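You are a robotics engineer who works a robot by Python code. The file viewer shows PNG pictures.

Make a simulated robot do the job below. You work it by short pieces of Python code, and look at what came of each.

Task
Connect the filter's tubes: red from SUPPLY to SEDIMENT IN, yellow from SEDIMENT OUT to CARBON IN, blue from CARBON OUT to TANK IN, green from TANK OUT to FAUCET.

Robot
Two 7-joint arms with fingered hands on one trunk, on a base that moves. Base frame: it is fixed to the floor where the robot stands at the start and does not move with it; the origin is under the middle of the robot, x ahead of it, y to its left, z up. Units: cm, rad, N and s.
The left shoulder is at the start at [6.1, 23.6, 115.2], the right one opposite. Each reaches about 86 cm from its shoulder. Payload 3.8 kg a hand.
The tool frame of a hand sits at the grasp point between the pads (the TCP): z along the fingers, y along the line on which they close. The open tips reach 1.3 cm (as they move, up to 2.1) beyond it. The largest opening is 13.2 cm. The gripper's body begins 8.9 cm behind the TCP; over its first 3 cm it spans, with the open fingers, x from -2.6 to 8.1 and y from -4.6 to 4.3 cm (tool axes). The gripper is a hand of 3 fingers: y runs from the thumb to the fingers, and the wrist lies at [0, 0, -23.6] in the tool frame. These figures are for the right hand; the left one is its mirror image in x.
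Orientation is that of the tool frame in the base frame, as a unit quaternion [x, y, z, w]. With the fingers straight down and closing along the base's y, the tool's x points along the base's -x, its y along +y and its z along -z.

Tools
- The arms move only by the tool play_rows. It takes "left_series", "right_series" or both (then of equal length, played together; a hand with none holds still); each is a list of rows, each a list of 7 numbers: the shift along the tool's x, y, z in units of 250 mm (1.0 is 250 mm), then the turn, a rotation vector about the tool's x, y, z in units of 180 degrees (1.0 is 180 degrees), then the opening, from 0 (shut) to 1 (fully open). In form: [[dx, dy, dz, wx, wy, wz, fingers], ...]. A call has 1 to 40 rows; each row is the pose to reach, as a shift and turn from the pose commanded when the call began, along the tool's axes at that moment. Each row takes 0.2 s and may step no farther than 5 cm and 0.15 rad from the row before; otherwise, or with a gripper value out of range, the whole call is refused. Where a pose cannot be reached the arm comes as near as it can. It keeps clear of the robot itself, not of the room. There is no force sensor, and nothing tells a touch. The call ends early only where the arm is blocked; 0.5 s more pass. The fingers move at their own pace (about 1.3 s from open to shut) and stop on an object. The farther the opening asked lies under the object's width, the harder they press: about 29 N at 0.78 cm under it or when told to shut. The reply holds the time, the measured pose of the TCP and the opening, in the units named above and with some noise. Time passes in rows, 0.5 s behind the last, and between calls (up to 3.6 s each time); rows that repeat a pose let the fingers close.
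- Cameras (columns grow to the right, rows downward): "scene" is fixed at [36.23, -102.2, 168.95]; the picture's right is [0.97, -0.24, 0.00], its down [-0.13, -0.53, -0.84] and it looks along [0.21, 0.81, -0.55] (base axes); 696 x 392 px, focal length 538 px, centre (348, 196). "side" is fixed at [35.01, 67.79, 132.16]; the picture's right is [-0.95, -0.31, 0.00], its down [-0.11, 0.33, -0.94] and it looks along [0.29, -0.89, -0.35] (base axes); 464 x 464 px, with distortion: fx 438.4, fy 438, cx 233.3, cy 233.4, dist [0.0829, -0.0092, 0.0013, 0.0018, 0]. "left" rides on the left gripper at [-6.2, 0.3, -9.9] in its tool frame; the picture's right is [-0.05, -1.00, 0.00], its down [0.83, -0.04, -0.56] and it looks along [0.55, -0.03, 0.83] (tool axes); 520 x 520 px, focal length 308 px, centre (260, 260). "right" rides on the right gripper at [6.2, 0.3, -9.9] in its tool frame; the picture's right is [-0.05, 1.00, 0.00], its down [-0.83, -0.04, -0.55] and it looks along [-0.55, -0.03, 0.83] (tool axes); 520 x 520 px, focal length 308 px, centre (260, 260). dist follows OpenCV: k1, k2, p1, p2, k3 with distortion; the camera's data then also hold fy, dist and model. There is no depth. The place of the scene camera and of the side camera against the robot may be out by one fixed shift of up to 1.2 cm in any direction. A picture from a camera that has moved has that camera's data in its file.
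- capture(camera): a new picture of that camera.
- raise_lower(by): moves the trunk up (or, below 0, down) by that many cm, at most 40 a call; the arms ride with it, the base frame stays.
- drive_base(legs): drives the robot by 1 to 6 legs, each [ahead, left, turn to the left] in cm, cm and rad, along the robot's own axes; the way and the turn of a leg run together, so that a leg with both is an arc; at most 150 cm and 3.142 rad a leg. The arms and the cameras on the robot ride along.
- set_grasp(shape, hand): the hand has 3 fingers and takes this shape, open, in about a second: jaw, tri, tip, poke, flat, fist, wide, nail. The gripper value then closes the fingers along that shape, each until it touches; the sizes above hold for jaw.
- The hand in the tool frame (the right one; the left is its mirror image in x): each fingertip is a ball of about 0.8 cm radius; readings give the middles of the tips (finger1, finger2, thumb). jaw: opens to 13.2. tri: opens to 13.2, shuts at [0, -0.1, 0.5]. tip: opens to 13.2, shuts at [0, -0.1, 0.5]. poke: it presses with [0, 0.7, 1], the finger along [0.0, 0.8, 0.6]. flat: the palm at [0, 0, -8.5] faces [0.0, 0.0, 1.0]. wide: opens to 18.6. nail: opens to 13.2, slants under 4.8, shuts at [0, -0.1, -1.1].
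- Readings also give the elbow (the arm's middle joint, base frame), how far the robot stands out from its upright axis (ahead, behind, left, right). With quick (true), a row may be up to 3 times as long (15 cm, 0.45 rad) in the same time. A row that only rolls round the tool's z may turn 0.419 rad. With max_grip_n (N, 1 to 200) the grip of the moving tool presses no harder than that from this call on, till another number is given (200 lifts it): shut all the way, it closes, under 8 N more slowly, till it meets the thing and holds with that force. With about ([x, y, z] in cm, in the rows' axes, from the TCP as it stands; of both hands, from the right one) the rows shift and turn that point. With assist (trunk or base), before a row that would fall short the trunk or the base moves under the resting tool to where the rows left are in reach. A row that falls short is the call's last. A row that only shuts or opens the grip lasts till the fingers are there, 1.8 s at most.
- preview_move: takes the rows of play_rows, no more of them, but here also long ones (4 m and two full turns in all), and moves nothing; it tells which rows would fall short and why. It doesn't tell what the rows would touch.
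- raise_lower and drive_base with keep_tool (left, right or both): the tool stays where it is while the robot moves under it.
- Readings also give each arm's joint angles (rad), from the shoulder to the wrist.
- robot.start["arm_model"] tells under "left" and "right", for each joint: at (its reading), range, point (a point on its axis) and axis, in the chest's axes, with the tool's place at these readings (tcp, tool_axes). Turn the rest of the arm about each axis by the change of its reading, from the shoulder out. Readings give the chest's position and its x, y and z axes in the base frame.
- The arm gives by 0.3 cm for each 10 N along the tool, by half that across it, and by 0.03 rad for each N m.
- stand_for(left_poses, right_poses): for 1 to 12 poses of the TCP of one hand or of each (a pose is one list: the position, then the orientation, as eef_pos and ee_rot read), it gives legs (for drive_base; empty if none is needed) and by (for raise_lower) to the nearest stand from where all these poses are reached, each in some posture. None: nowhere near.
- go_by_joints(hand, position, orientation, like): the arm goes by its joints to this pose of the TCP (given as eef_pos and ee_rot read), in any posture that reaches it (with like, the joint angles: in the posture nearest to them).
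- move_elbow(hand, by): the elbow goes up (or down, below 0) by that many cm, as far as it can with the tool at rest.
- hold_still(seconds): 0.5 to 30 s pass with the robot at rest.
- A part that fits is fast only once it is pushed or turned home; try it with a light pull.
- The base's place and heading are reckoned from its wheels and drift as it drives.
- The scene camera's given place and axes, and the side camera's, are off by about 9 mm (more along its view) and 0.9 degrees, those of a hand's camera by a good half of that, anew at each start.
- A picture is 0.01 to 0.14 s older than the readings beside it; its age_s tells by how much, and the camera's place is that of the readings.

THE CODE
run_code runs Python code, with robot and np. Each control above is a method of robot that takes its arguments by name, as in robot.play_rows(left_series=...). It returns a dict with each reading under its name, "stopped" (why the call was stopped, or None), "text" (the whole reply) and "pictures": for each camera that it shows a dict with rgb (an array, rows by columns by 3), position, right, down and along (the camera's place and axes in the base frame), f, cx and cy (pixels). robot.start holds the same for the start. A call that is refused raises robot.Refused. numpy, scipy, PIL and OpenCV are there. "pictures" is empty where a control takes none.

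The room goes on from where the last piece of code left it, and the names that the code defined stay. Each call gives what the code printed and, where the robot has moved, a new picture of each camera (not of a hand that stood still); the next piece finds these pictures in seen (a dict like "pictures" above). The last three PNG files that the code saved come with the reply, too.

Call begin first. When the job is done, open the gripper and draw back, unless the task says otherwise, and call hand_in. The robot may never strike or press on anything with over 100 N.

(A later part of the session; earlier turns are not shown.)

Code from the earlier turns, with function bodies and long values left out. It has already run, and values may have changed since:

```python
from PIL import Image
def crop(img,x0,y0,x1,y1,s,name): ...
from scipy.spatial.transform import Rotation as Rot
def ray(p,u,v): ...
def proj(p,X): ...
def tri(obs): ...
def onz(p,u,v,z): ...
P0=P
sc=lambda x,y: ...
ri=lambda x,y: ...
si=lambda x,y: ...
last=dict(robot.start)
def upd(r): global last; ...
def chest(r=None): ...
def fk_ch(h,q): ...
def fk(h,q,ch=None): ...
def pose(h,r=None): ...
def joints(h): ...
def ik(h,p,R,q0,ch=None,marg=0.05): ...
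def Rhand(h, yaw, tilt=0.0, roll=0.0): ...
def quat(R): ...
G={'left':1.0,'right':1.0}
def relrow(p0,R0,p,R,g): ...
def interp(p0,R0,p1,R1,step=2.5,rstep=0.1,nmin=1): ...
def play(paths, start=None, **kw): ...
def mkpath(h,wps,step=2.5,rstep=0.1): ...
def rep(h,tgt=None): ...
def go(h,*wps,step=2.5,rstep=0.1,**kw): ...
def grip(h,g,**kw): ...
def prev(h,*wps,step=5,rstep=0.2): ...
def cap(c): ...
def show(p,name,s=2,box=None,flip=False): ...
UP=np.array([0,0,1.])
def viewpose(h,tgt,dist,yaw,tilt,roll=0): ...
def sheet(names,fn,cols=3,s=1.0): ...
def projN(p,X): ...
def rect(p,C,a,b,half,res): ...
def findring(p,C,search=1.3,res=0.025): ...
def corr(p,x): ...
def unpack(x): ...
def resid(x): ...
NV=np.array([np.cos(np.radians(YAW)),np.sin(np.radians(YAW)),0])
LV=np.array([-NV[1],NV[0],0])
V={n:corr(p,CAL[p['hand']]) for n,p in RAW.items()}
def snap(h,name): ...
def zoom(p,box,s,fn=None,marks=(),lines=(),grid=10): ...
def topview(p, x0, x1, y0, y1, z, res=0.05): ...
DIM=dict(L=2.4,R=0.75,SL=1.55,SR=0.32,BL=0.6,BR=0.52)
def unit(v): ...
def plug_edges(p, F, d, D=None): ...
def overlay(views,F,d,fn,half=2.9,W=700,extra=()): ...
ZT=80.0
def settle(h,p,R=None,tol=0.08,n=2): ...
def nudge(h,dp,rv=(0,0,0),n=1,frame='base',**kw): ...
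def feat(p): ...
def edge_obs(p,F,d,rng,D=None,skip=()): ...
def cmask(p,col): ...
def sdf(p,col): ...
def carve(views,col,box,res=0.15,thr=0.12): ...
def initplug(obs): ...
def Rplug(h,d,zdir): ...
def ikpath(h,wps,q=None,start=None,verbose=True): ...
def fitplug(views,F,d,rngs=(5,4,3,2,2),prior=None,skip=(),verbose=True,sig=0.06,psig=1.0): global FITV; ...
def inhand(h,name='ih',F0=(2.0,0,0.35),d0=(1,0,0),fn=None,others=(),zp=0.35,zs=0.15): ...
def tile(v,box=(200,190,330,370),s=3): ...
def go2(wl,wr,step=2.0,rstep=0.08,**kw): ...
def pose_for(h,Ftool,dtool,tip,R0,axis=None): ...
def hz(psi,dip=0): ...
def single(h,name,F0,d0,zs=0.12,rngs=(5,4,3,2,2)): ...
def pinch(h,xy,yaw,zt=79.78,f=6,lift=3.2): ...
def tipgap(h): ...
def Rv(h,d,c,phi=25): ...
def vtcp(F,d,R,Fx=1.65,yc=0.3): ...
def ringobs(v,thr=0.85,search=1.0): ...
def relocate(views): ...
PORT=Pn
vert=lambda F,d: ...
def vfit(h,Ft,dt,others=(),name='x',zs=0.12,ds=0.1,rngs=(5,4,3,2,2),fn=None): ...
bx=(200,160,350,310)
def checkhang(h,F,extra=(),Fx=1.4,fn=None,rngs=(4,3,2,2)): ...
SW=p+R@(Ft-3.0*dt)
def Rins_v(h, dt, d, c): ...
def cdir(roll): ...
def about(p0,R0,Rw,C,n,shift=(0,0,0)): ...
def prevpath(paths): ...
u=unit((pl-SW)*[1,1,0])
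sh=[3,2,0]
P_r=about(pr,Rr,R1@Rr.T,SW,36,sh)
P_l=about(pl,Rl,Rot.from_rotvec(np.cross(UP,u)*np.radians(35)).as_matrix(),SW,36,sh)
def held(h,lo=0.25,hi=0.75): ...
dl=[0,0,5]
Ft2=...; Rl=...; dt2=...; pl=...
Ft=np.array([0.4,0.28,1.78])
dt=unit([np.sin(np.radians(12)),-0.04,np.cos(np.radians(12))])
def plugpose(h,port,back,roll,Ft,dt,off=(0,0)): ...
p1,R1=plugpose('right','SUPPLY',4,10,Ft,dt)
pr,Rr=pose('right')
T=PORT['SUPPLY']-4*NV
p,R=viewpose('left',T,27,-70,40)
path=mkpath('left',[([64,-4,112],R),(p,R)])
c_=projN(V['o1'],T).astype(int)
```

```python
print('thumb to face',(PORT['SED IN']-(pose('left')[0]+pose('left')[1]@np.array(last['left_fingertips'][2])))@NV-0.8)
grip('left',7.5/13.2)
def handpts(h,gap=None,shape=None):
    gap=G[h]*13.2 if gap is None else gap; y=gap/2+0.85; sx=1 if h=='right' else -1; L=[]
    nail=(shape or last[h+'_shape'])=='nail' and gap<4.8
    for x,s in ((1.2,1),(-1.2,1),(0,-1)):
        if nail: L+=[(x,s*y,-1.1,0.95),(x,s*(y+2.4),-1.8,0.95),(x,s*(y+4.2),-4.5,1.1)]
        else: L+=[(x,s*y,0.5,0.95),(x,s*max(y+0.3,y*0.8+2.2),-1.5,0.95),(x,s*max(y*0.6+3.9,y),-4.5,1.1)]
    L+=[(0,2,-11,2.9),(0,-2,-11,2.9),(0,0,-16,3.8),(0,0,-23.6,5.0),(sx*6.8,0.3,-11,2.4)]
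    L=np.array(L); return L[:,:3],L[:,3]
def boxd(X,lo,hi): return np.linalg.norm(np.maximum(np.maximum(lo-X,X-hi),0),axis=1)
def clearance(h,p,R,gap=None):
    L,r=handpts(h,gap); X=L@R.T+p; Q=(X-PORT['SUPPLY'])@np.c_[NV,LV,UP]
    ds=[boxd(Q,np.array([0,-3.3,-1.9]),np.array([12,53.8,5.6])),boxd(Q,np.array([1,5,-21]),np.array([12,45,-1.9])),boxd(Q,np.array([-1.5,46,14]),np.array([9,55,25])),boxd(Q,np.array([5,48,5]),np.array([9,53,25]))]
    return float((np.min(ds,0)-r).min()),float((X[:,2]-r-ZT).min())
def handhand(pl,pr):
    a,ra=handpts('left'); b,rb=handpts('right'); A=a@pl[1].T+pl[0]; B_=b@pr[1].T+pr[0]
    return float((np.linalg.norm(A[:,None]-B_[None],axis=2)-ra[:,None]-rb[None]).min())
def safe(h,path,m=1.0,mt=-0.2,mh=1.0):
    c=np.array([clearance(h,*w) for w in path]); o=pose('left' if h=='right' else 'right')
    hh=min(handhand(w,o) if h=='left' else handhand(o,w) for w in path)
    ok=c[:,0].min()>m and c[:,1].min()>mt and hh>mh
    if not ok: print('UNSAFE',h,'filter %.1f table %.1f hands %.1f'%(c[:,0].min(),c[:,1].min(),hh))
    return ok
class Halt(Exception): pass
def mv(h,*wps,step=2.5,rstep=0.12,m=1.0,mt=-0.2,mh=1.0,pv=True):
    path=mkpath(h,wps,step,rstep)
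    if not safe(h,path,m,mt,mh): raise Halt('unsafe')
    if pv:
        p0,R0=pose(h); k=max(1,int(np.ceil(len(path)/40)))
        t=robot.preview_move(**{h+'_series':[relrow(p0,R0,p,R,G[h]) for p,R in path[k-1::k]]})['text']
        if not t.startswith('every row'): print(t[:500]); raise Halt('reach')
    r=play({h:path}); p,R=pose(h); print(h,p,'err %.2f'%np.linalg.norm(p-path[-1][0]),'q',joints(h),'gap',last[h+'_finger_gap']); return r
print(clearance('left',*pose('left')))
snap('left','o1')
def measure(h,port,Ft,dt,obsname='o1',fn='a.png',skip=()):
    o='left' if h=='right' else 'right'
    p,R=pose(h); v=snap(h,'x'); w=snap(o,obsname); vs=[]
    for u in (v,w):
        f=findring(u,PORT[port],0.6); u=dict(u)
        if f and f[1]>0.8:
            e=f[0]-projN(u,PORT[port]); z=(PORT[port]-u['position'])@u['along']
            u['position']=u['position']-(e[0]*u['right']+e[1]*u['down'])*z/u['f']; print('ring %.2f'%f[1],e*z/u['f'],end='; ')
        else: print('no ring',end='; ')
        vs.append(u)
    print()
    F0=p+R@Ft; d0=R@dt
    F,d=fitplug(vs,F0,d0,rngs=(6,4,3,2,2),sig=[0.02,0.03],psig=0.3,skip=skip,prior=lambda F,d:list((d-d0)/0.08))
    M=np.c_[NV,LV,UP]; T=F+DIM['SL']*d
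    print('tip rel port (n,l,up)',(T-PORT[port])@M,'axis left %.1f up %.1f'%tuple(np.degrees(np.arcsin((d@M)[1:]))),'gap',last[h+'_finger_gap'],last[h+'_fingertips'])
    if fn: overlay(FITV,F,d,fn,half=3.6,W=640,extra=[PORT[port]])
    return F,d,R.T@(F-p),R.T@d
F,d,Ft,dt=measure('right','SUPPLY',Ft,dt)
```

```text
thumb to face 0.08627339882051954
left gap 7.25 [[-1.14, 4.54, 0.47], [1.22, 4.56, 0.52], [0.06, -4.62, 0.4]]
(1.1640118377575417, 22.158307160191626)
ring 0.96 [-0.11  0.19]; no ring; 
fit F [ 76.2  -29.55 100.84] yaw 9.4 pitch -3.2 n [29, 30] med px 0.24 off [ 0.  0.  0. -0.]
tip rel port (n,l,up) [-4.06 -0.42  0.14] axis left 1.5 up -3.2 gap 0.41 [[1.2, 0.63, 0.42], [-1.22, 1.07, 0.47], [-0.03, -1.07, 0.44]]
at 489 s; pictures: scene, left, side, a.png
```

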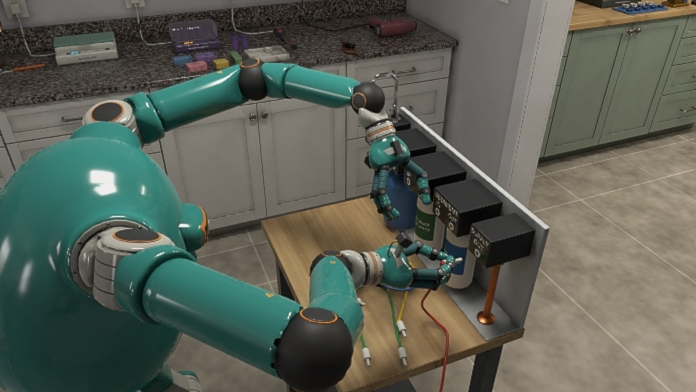

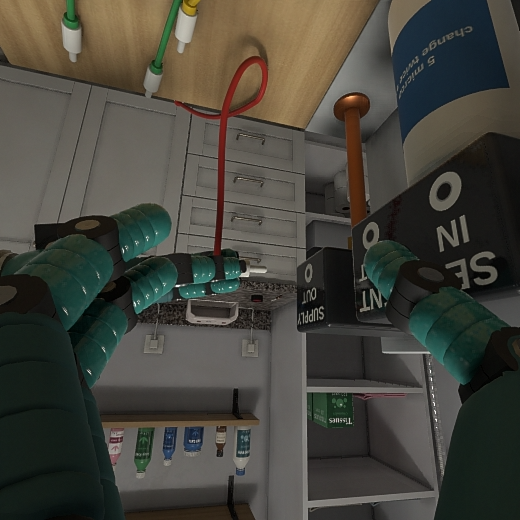

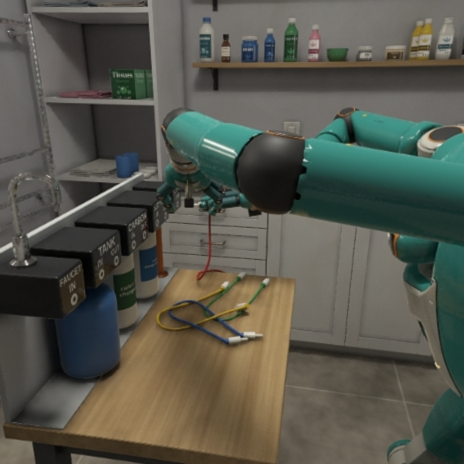

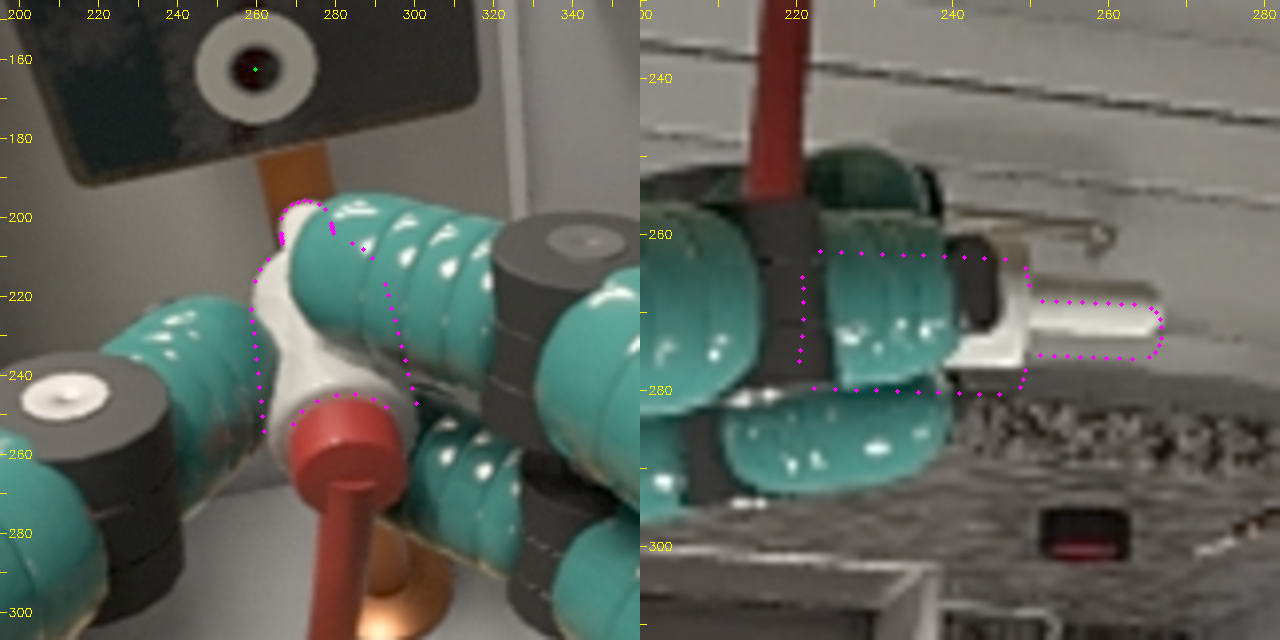

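```python
M3=np.c_[NV,LV,UP]
vs=[dict(FITV[0]),dict(V['o1'])]
T,e=tri([(vs[0],272,198.5),(vs[1],267,269.6)]); Bt,e2=tri([(vs[0],283.5,263),(vs[1],217.3,267.5)])
print('tip',(T-PORT['SUPPLY'])@M3,e,'boot',(Bt-PORT['SUPPLY'])@M3,e2)
def ringfix(u,port,thr=0.75):
    f=findring(u,PORT[port],0.5); u=dict(u)
    if f and f[1]>thr:
        e=f[0]-projN(u,PORT[port]); z=(PORT[port]-u['position'])@u['along']
        u['position']=u['position']-(e[0]*u['right']+e[1]*u['down'])*z/u['f']; print('ring %.2f'%f[1],e*z/u['f'],end='; ')
    else: print('no ring',f and round(f[1],2),end='; ')
    return u
def aimview(h,port,fn='a.png',half=(3.0,3.2),W=760,fix=True):
    o='left' if h=='right' else 'right'; ims=[]; global AV; AV=[]
    for cam,hf in zip((h,o),half):
        u=snap(cam,'aim'+cam); u=ringfix(u,port) if fix else u; AV.append(u); C=PORT[port]
        c=projN(u,C-(2.2 if cam==h else 1.2)*NV); k=int(hf*u['f']/((C-1.5*NV-u['position'])@u['along'])); box=(int(c[0])-k,int(c[1])-k,int(c[0])+k,int(c[1])+k)
        sd=unit(np.cross(NV,C-u['position'])); L=[]
        for s in (-0.305,0.305): L.append((projN(u,[C+s*sd,C+s*sd-2.6*NV]),(0,255,255)))
        for s in (-0.75,0.75): L.append((projN(u,[C+s*sd-1.6*NV,C+s*sd-5*NV]),(255,255,0)))
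        a=np.linspace(0,2*np.pi,40)[:,None]; L.append((projN(u,C+0.85*(np.cos(a)*LV+np.sin(a)*UP)),(0,255,0)))
        im=zoom(u,box,W/(2*k)+1e-6,lines=L,grid=5 if k<45 else 10)[:W,:W]; ims.append(np.clip(255*(im/255.)**0.8,0,255).astype(np.uint8))
    print('gap',last[h+'_finger_gap'],last[h+'_fingertips']); Image.fromarray(np.hstack(ims)).save(fn)
e=(T-PORT['SUPPLY'])@M3
nudge('right',M3@np.array([-1.0-e[0],-e[1],-e[2]]),n=4)
aimview('right','SUPPLY')
```

```text
tip [-3.96 -0.41 -0.02] [0.14, 0.14] boot [-8.35 -0.52  0.14] [0.05, 0.05]
right moved [2.89 0.86 0.07] now [ 77.23 -28.42 100.82] gap 0.36
no ring 0.63; no ring None; gap 0.36 [[1.2, 0.63, 0.42], [-1.19, 1.23, 0.56], [-0.03, -1.07, 0.44]]
at 491 s; pictures: scene, right, side, a.png
```

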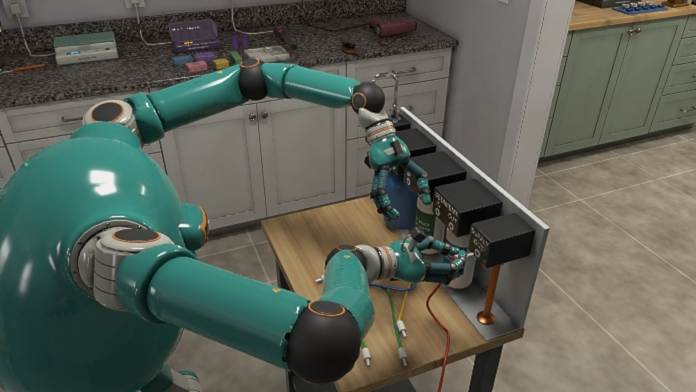

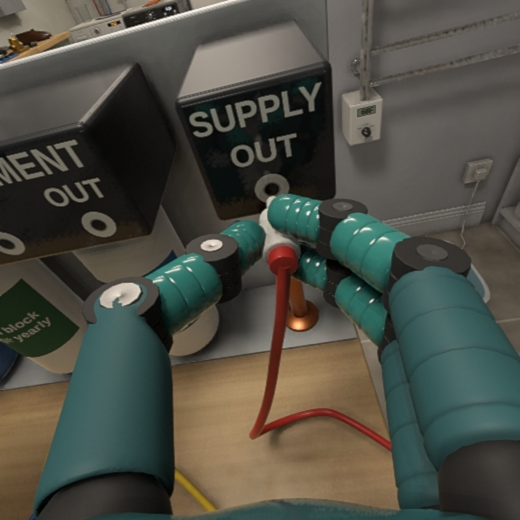

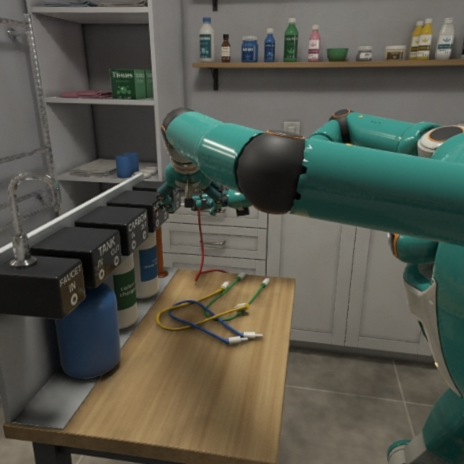

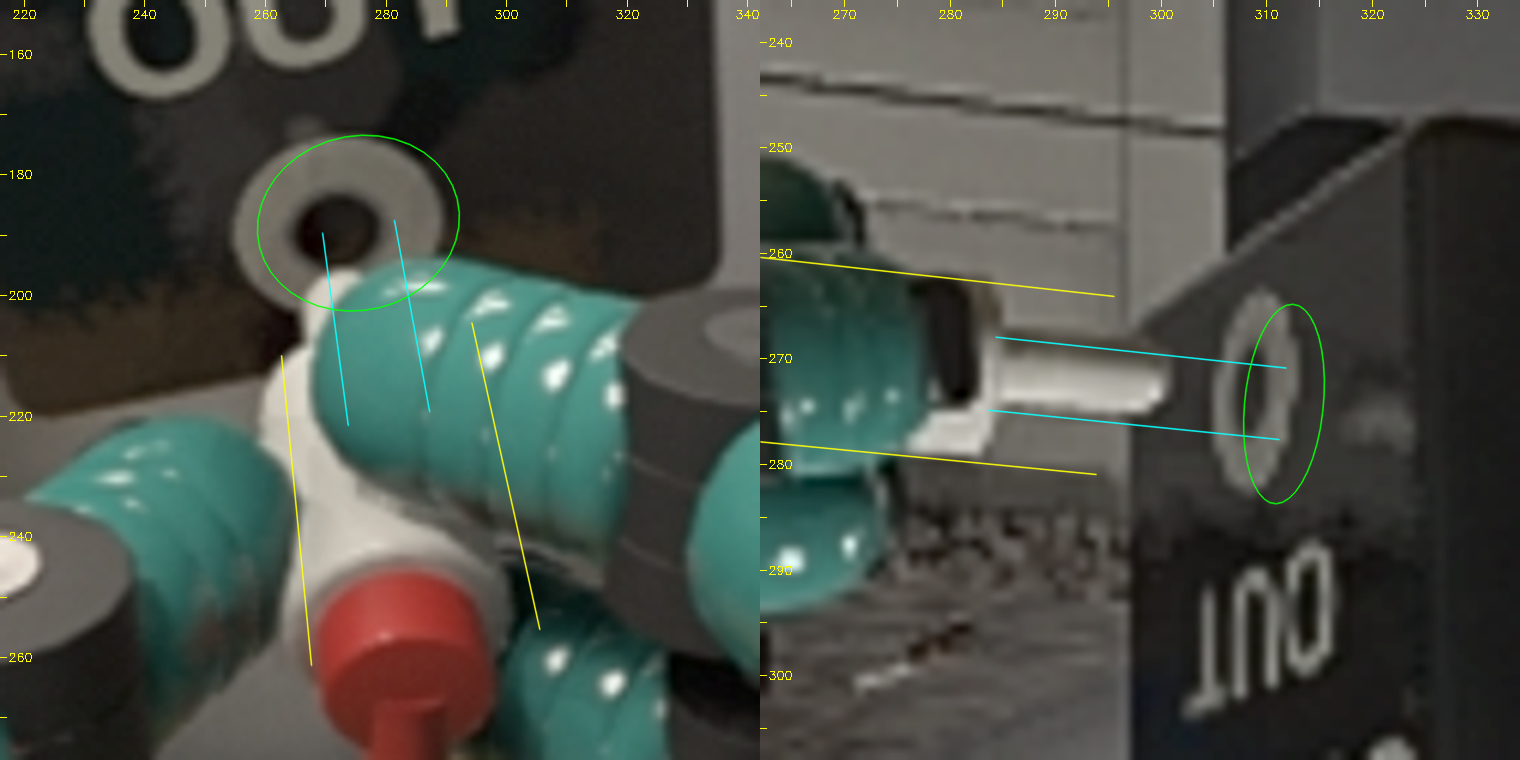

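```python
nudge('right',1.6*NV,n=5)
aimview('right','SUPPLY',fix=False)
```

```text
right moved [1.45 0.05 0.01] now [ 78.68 -28.37 100.83] gap 0.37
gap 0.37 [[1.2, 0.63, 0.42], [-1.19, 1.23, 0.56], [-0.03, -1.07, 0.44]]
at 492 s; pictures: scene, right, side, a.png
```

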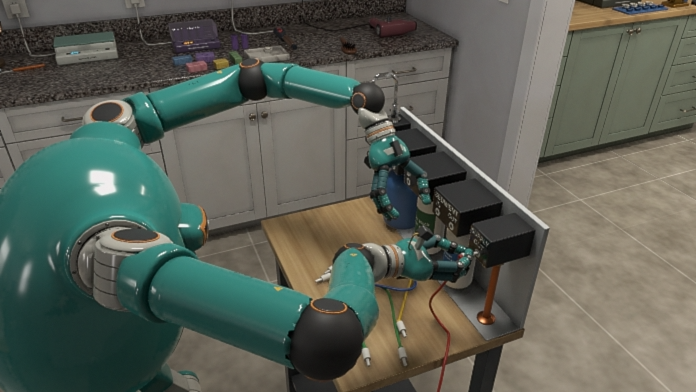

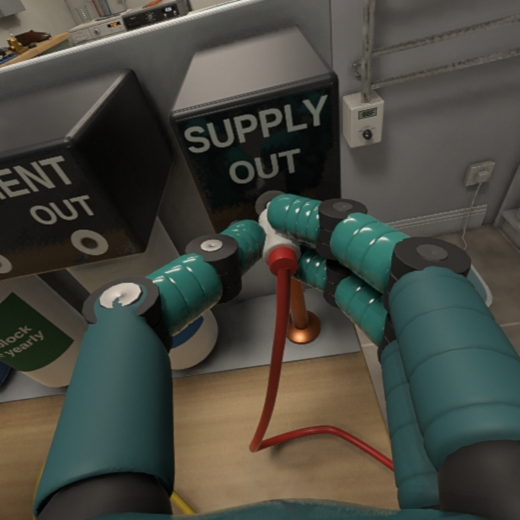

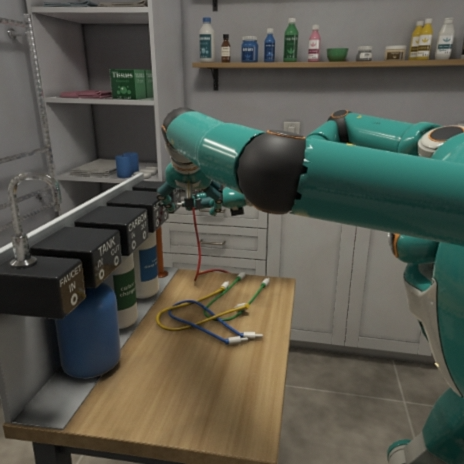

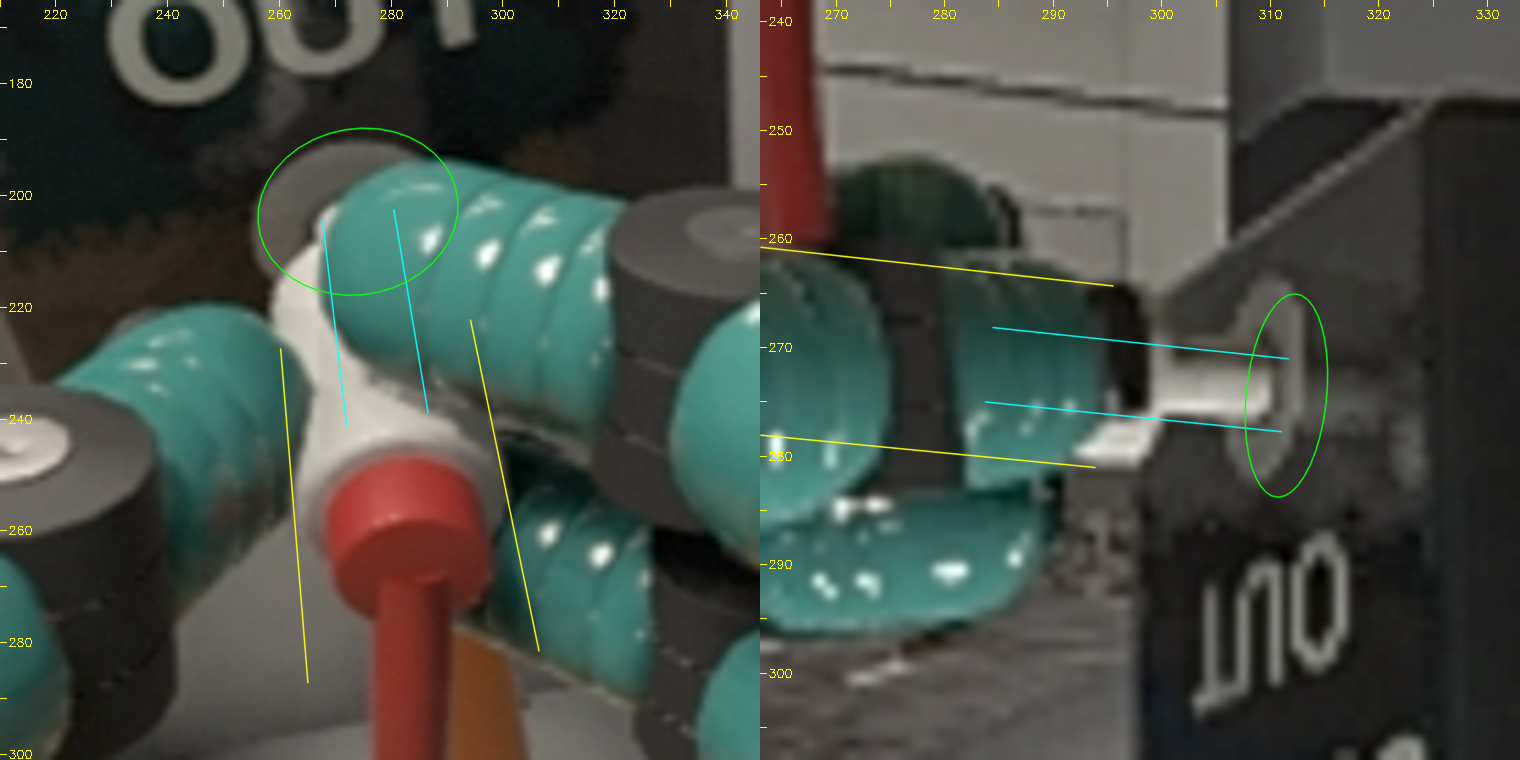

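```python
nudge('right',1.15*NV+0.08*LV-0.05*UP,n=5)
aimview('right','SUPPLY',fix=False)
```

```text
right moved [0.76 0.24 0.01] now [ 79.44 -28.13 100.84] gap 0.42
gap 0.42 [[1.2, 0.63, 0.42], [-1.13, 1.12, 0.53], [-0.03, -1.07, 0.44]]
at 494 s; pictures: scene, right, side, a.png
```

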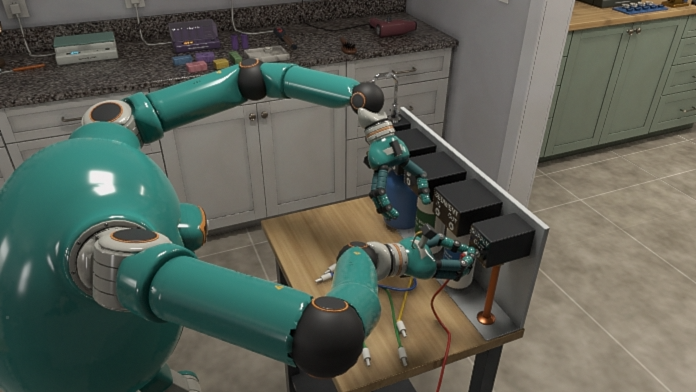

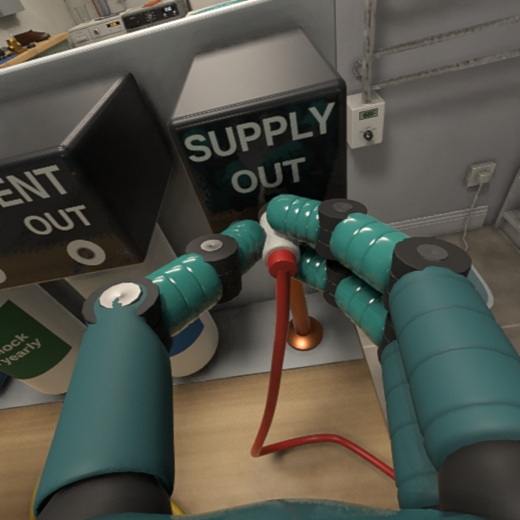

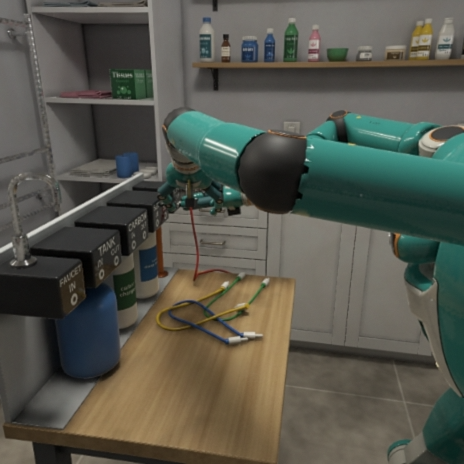

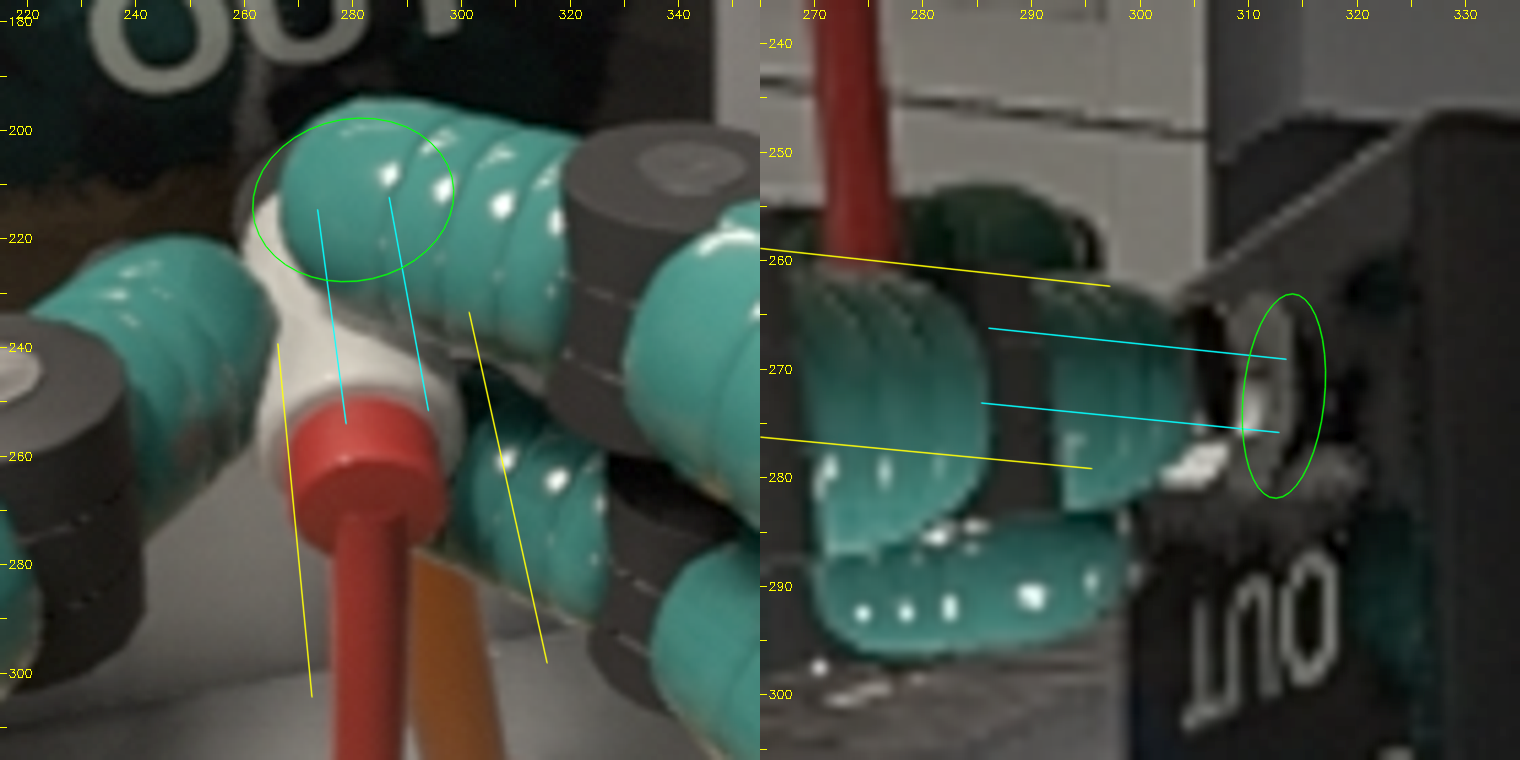

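```python
def sideview(cam,port,fn=None,half=2.2,W=700,name='sv'):
    u=snap(cam,name); C=PORT[port]; c=projN(u,C-0.8*NV); k=int(half*u['f']/((C-u['position'])@u['along'])); box=(int(c[0])-k,int(c[1])-k,int(c[0])+k,int(c[1])+k)
    im=zoom(u,box,W/(2*k)+1e-6,grid=5)[:W,:W]; im=np.clip(255*(im/255.)**0.7,0,255).astype(np.uint8)
    if fn: Image.fromarray(im).save(fn)
    return im
grip('right',0,max_grip_n=16)
a=sideview('left','SUPPLY',W=520)
nudge('right',0.35*NV,n=2); b=sideview('left','SUPPLY',W=520)
nudge('right',0.25*NV,n=2); c_=sideview('left','SUPPLY',W=520); print(last['right_fingertips'])
Image.fromarray(np.hstack([a,b,c_])).save('a.png')
```

```text
right gap 0.37 [[1.2, 0.63, 0.42], [-1.13, 1.12, 0.53], [0.0, -1.02, 0.35]]
right moved [0.42 0.09 0.1 ] now [ 79.89 -28.04 100.95] gap 0.38
right moved [ 0.03  0.   -0.01] now [ 79.92 -28.04 100.94] gap 0.38
[[1.2, 0.63, 0.42], [-1.13, 1.12, 0.53], [0.0, -1.02, 0.35]]
at 496 s; pictures: scene, right, side, a.png
```

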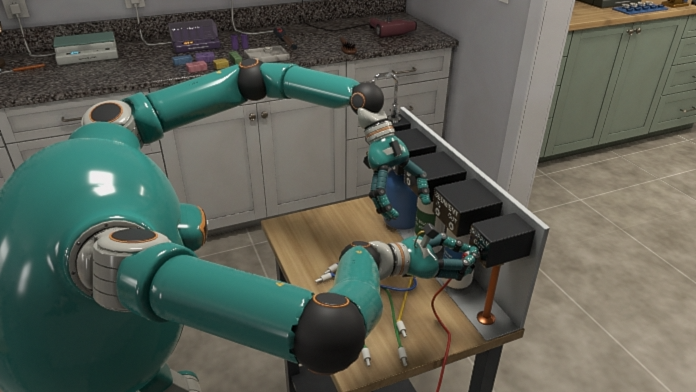

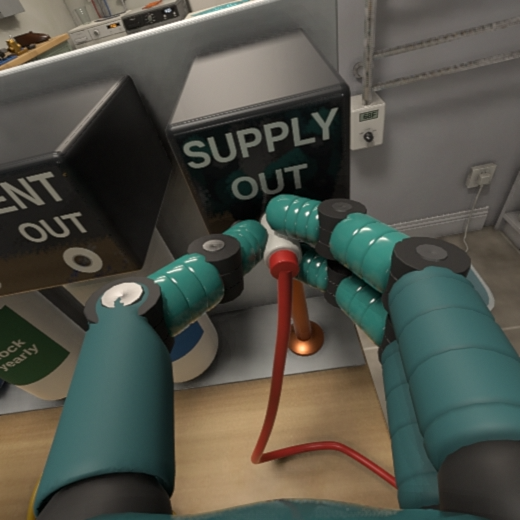

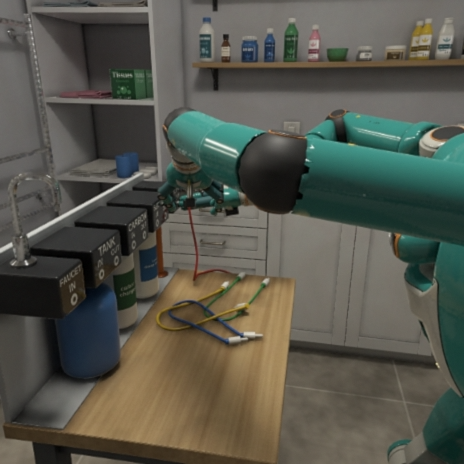

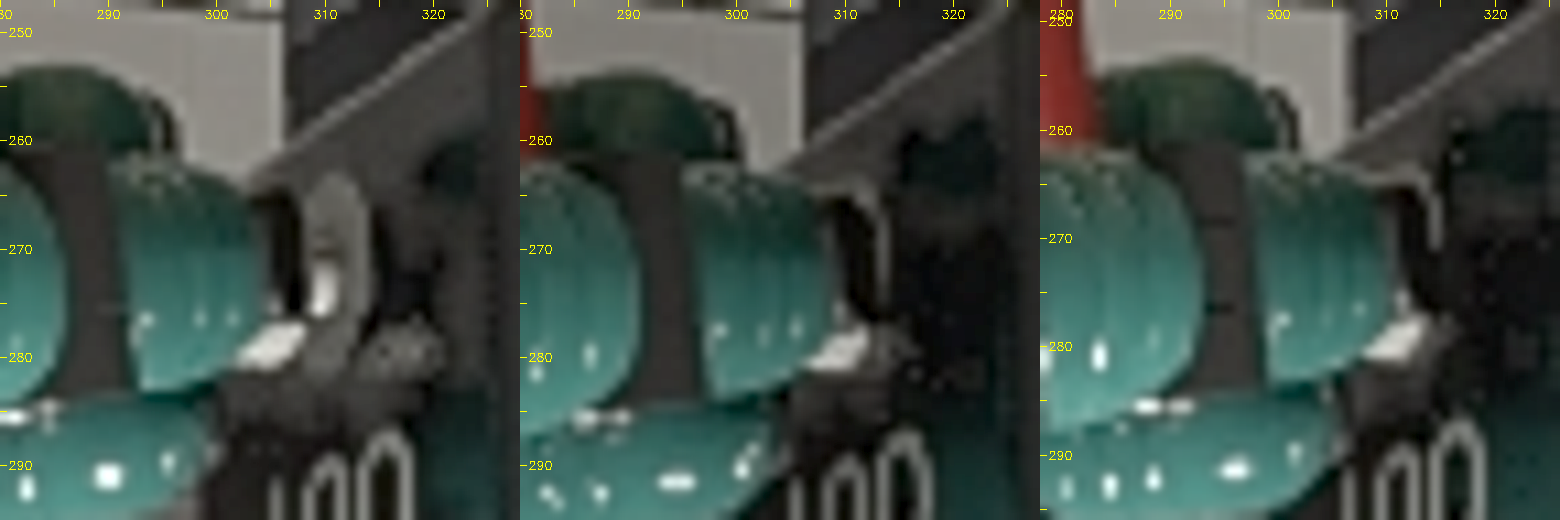

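```python
nudge('right',-0.6*NV,n=3); a=sideview('left','SUPPLY',W=520)
nudge('right',-0.35*NV,n=2); b=sideview('left','SUPPLY',W=520); print(last['right_fingertips'])
nudge('right',0.25*NV,n=1)
grip('right',3.2/13.2,max_grip_n=6)
nudge('right',-2.0*NV+0.6*UP,n=3); c_=sideview('left','SUPPLY',W=520)
Image.fromarray(np.hstack([a,b,c_])).save('a.png')
```

```text
right moved [-0.05  0.    0.01] now [ 79.87 -28.04 100.95] gap 0.33
right moved [ 0.04  0.02 -0.07] now [ 79.91 -28.02 100.88] gap 0.29
[[1.2, 0.63, 0.42], [-1.2, 1.2, 0.59], [0.0, -1.02, 0.35]]
right moved [ 0.03  0.   -0.02] now [ 79.94 -28.02 100.86] gap 0.33
right gap 3.4 [[1.21, 2.54, 0.5], [-1.2, 2.51, 0.54], [0.01, -2.5, 0.38]]
right moved [-1.96 -0.26  0.58] now [ 77.9  -28.27 101.38] gap 3.34
at 500 s; pictures: scene, right, side, a.png
```

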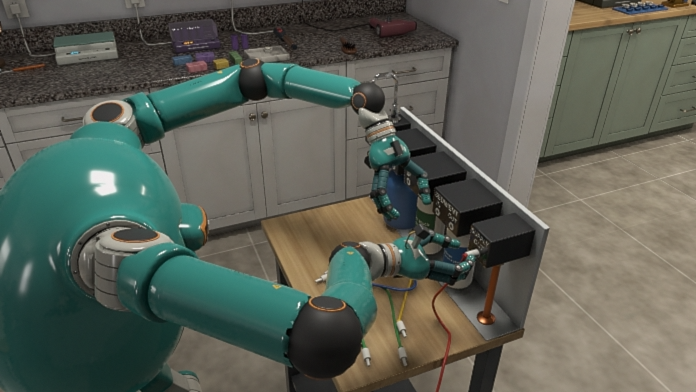

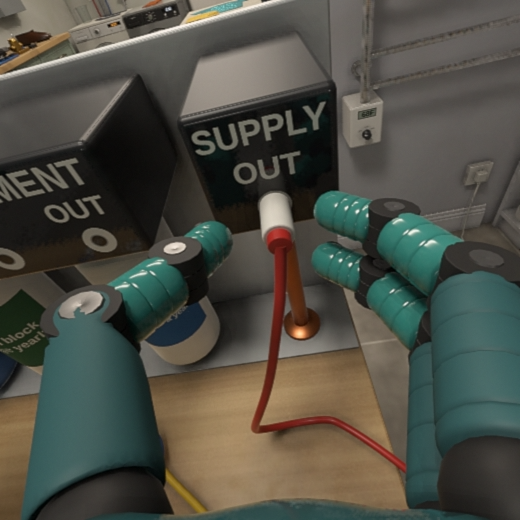

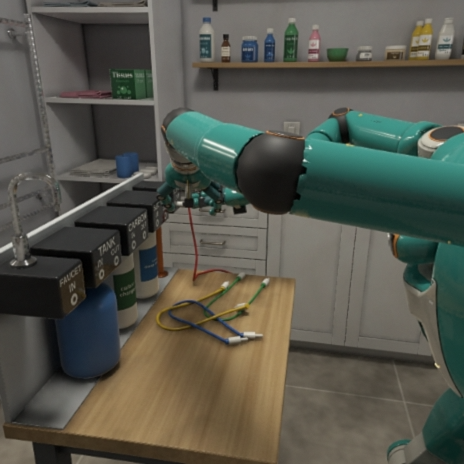

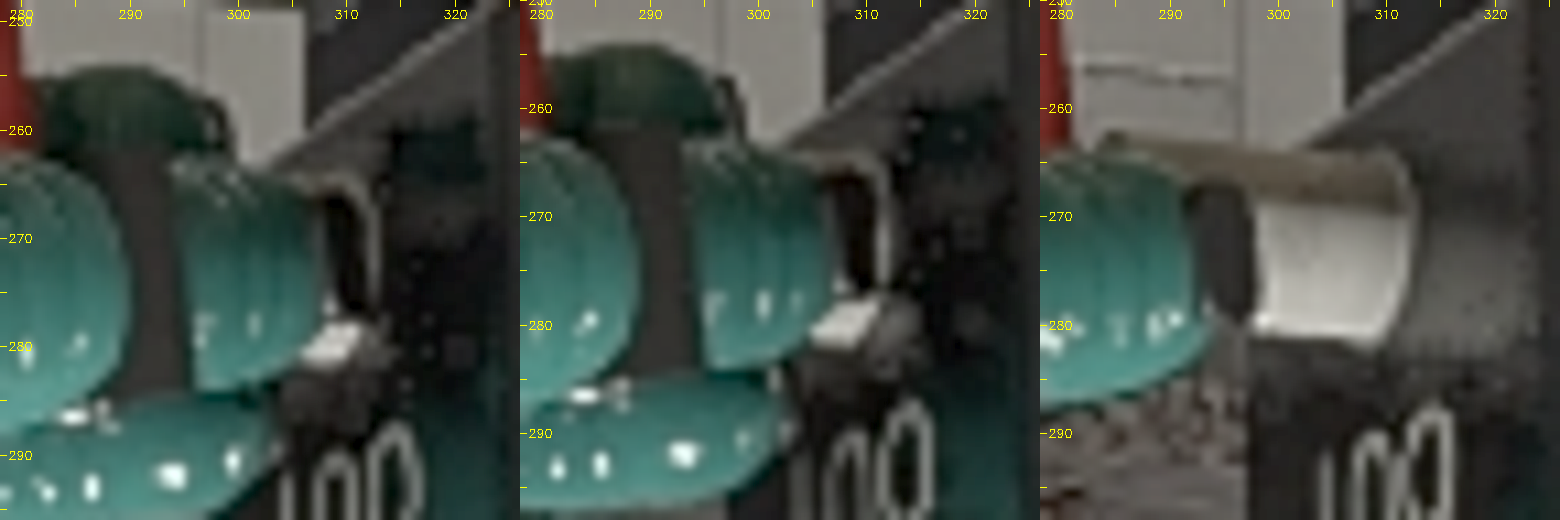

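```python
mv('left',([62,2,108],Rhand('left',-60,25)))
pr,Rr=pose('right')
mv('right',(pr-4*NV+[0,0,4],Rr),m=0.5)
wr=[([70,-32,110],Rhand('right',150,-30)),([68,-42,102],Rhand('right',75,15))]
ikpath('right',wr)
try:
    mv('right',*wr)
except Halt: pass
```

```text
left [ 62.25   2.   108.04] err 0.25 q [ 2.13  1.15 -1.43  1.75  2.01 -1.18 -1.71] gap 7.28
right [ 74.2  -28.89 105.26] err 0.28 q [ 1.71  1.5  -1.56  2.34  0.05 -1.19 -2.7 ] gap 3.34
  ik [ 70. -32. 110.] q [ 2.55  1.27 -1.98  1.92  1.57 -1.43 -2.95] e 1.70 worst 1.70 elbow [ 43.04 -50.38 134.12] wrist [ 58.57 -25.24 129.52]
  ik [ 68. -42. 102.] q [ 2.2   1.62 -1.87  1.6   2.12 -1.31 -2.42] e 0.00 worst 1.70 elbow [ 38.91 -59.54 126.42] wrist [ 66.42 -47.92 124.82]
right [ 67.76 -41.92 102.03] err 0.25 q [ 2.22  1.61 -1.92  1.6   2.13 -1.28 -2.43] gap 3.34
at 510 s; pictures: scene, right, left, side
```

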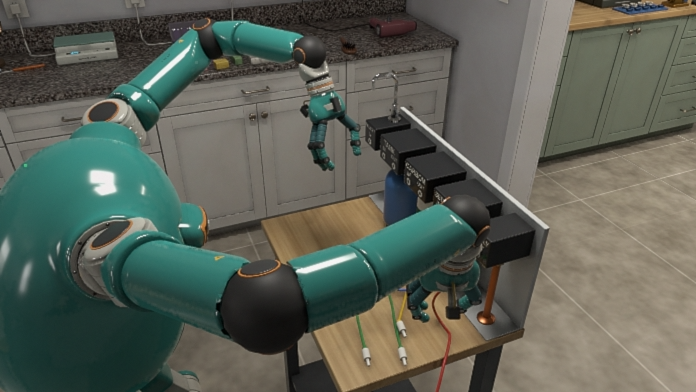

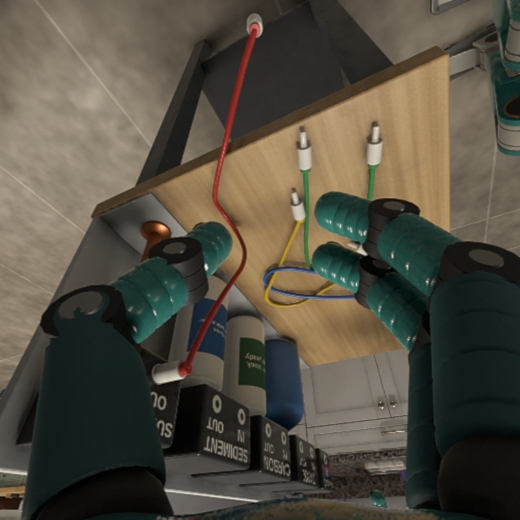

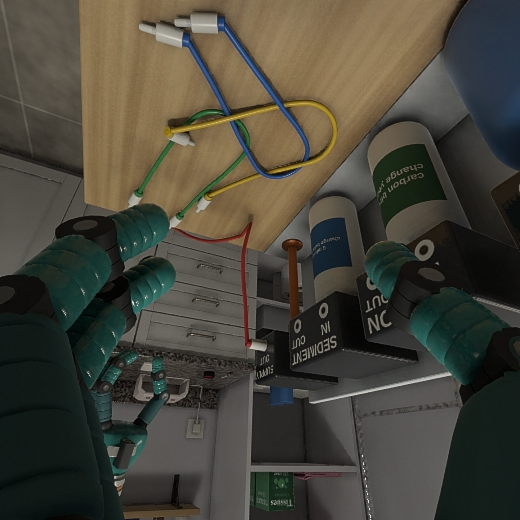

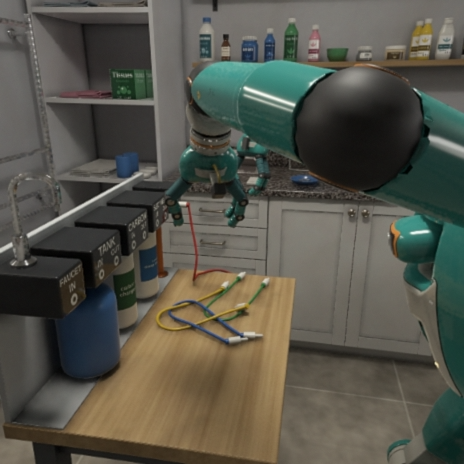

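```python
snap('right','h0'); print(tri([(V['h0'],254.5,30),(P0['scene'],441,392)]))
o,rd=ray(V['h0'],254.5,30); print([o+rd*t for t in (34,38,42)])
mv('right',([68,-46,94],Rhand('right',75,0)))
snap('right','h1')
mv('right',([72,-48,90],Rhand('right',118,10)))
snap('right','h2')
Image.fromarray(np.hstack([zoom(V['h1'],(160,20,360,280),3),zoom(V['h2'],(160,20,360,280),3)])).save('a.png')
```

```text
(array([ 67.52, -45.86,  86.08]), [0.3, 0.3])
[array([ 67.89, -43.9 ,  77.24]), array([ 68.16, -43.11,  73.33]), array([ 68.43, -42.32,  69.42])]
right [ 68.2  -45.98  94.12] err 0.23 q [ 2.12  1.5  -2.02  1.58  1.94 -1.25 -2.37] gap 3.34
right hand would fall short: row 6, 7 (row 6: joint 7 at its end (1 is at the shoulder); short by 1.0 cm and 0.122 rad; another posture of the arm reaches the last pose; with assist the robot looks for a place from which the rows are in reach)
right fingertips at the last pose, as now bent (base frame): [[70.2, -50.2, 89.3], [69.0, -48.1, 89.7], [74.0, -46.9, 89.6]]
Traceback (most recent call last):
  File "code82", line 6, in <module>
    mv('right',([72,-48,90],Rhand('right',118,10)))
    ~~^^^^^^^^^^^^^^^^^^^^^^^^^^^^^^^^^^^^^^^^^^^^^
  File "code75", line 33, in mv
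    if not t.startswith('every row'): print(t[:500]); raise Halt('reach')
                                                      ^^^^^^^^^^^^^^^^^^^
Halt: reach
at 511 s; pictures: scene, right, side
```

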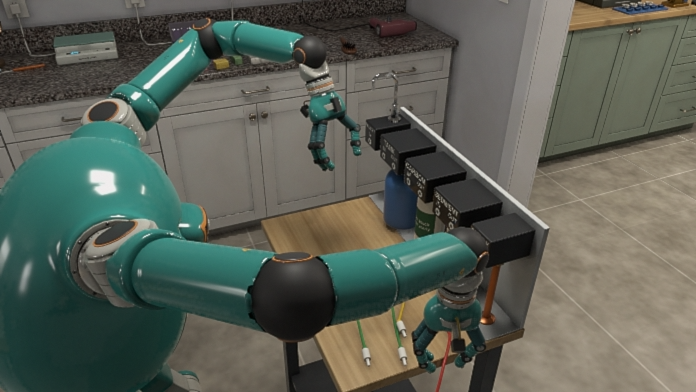

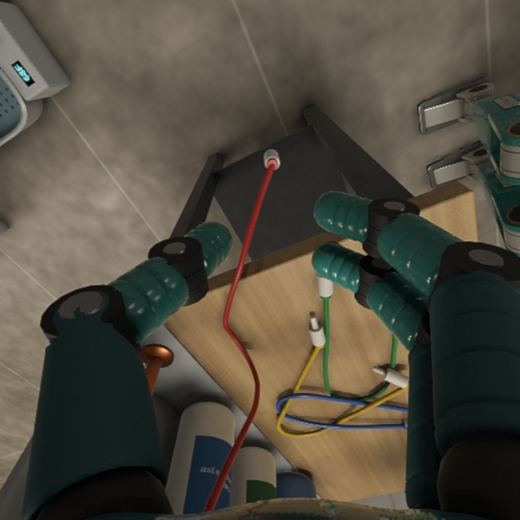

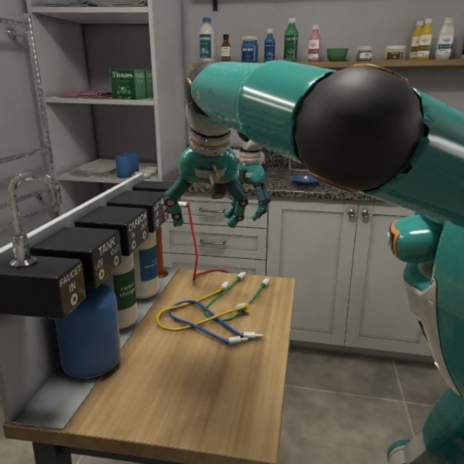

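```python
B,e=tri([(V['h0'],254.5,30),(V['h1'],272.5,163.5)]); print(B,e)
p,R=viewpose('right',B-[0,0,1.5],21,25,25); print(p)
mv('right',(p+[0,0,6],R),(p,R),mt=-30)
snap('right','h2')
p,R=viewpose('right',B-[0,0,1.5],19,80,25); print(p)
mv('right',(p+[-2,-1,1],Rhand('right',55,25)),(p,R),mt=-30)
snap('right','h3')
Image.fromarray(np.hstack([zoom(V['h2'],(200,200,320,320),6),zoom(V['h3'],(200,200,320,320),6)])).save('a.png')
```

```text
[ 68.07 -43.32  74.33] [0.02, 0.02]
[ 60.56 -46.46  77.37]
right [ 60.52 -46.5   77.3 ] err 0.09 q [ 1.68  1.71 -2.13  2.04  0.98 -0.37 -0.8 ] gap 3.34
[ 66.69 -49.6   76.33]
right [ 66.47 -49.63  76.41] err 0.23 q [ 1.03  1.49 -1.19  1.33  2.19 -0.95 -3.02] gap 3.34
at 516 s; pictures: scene, right, side, a.png
```

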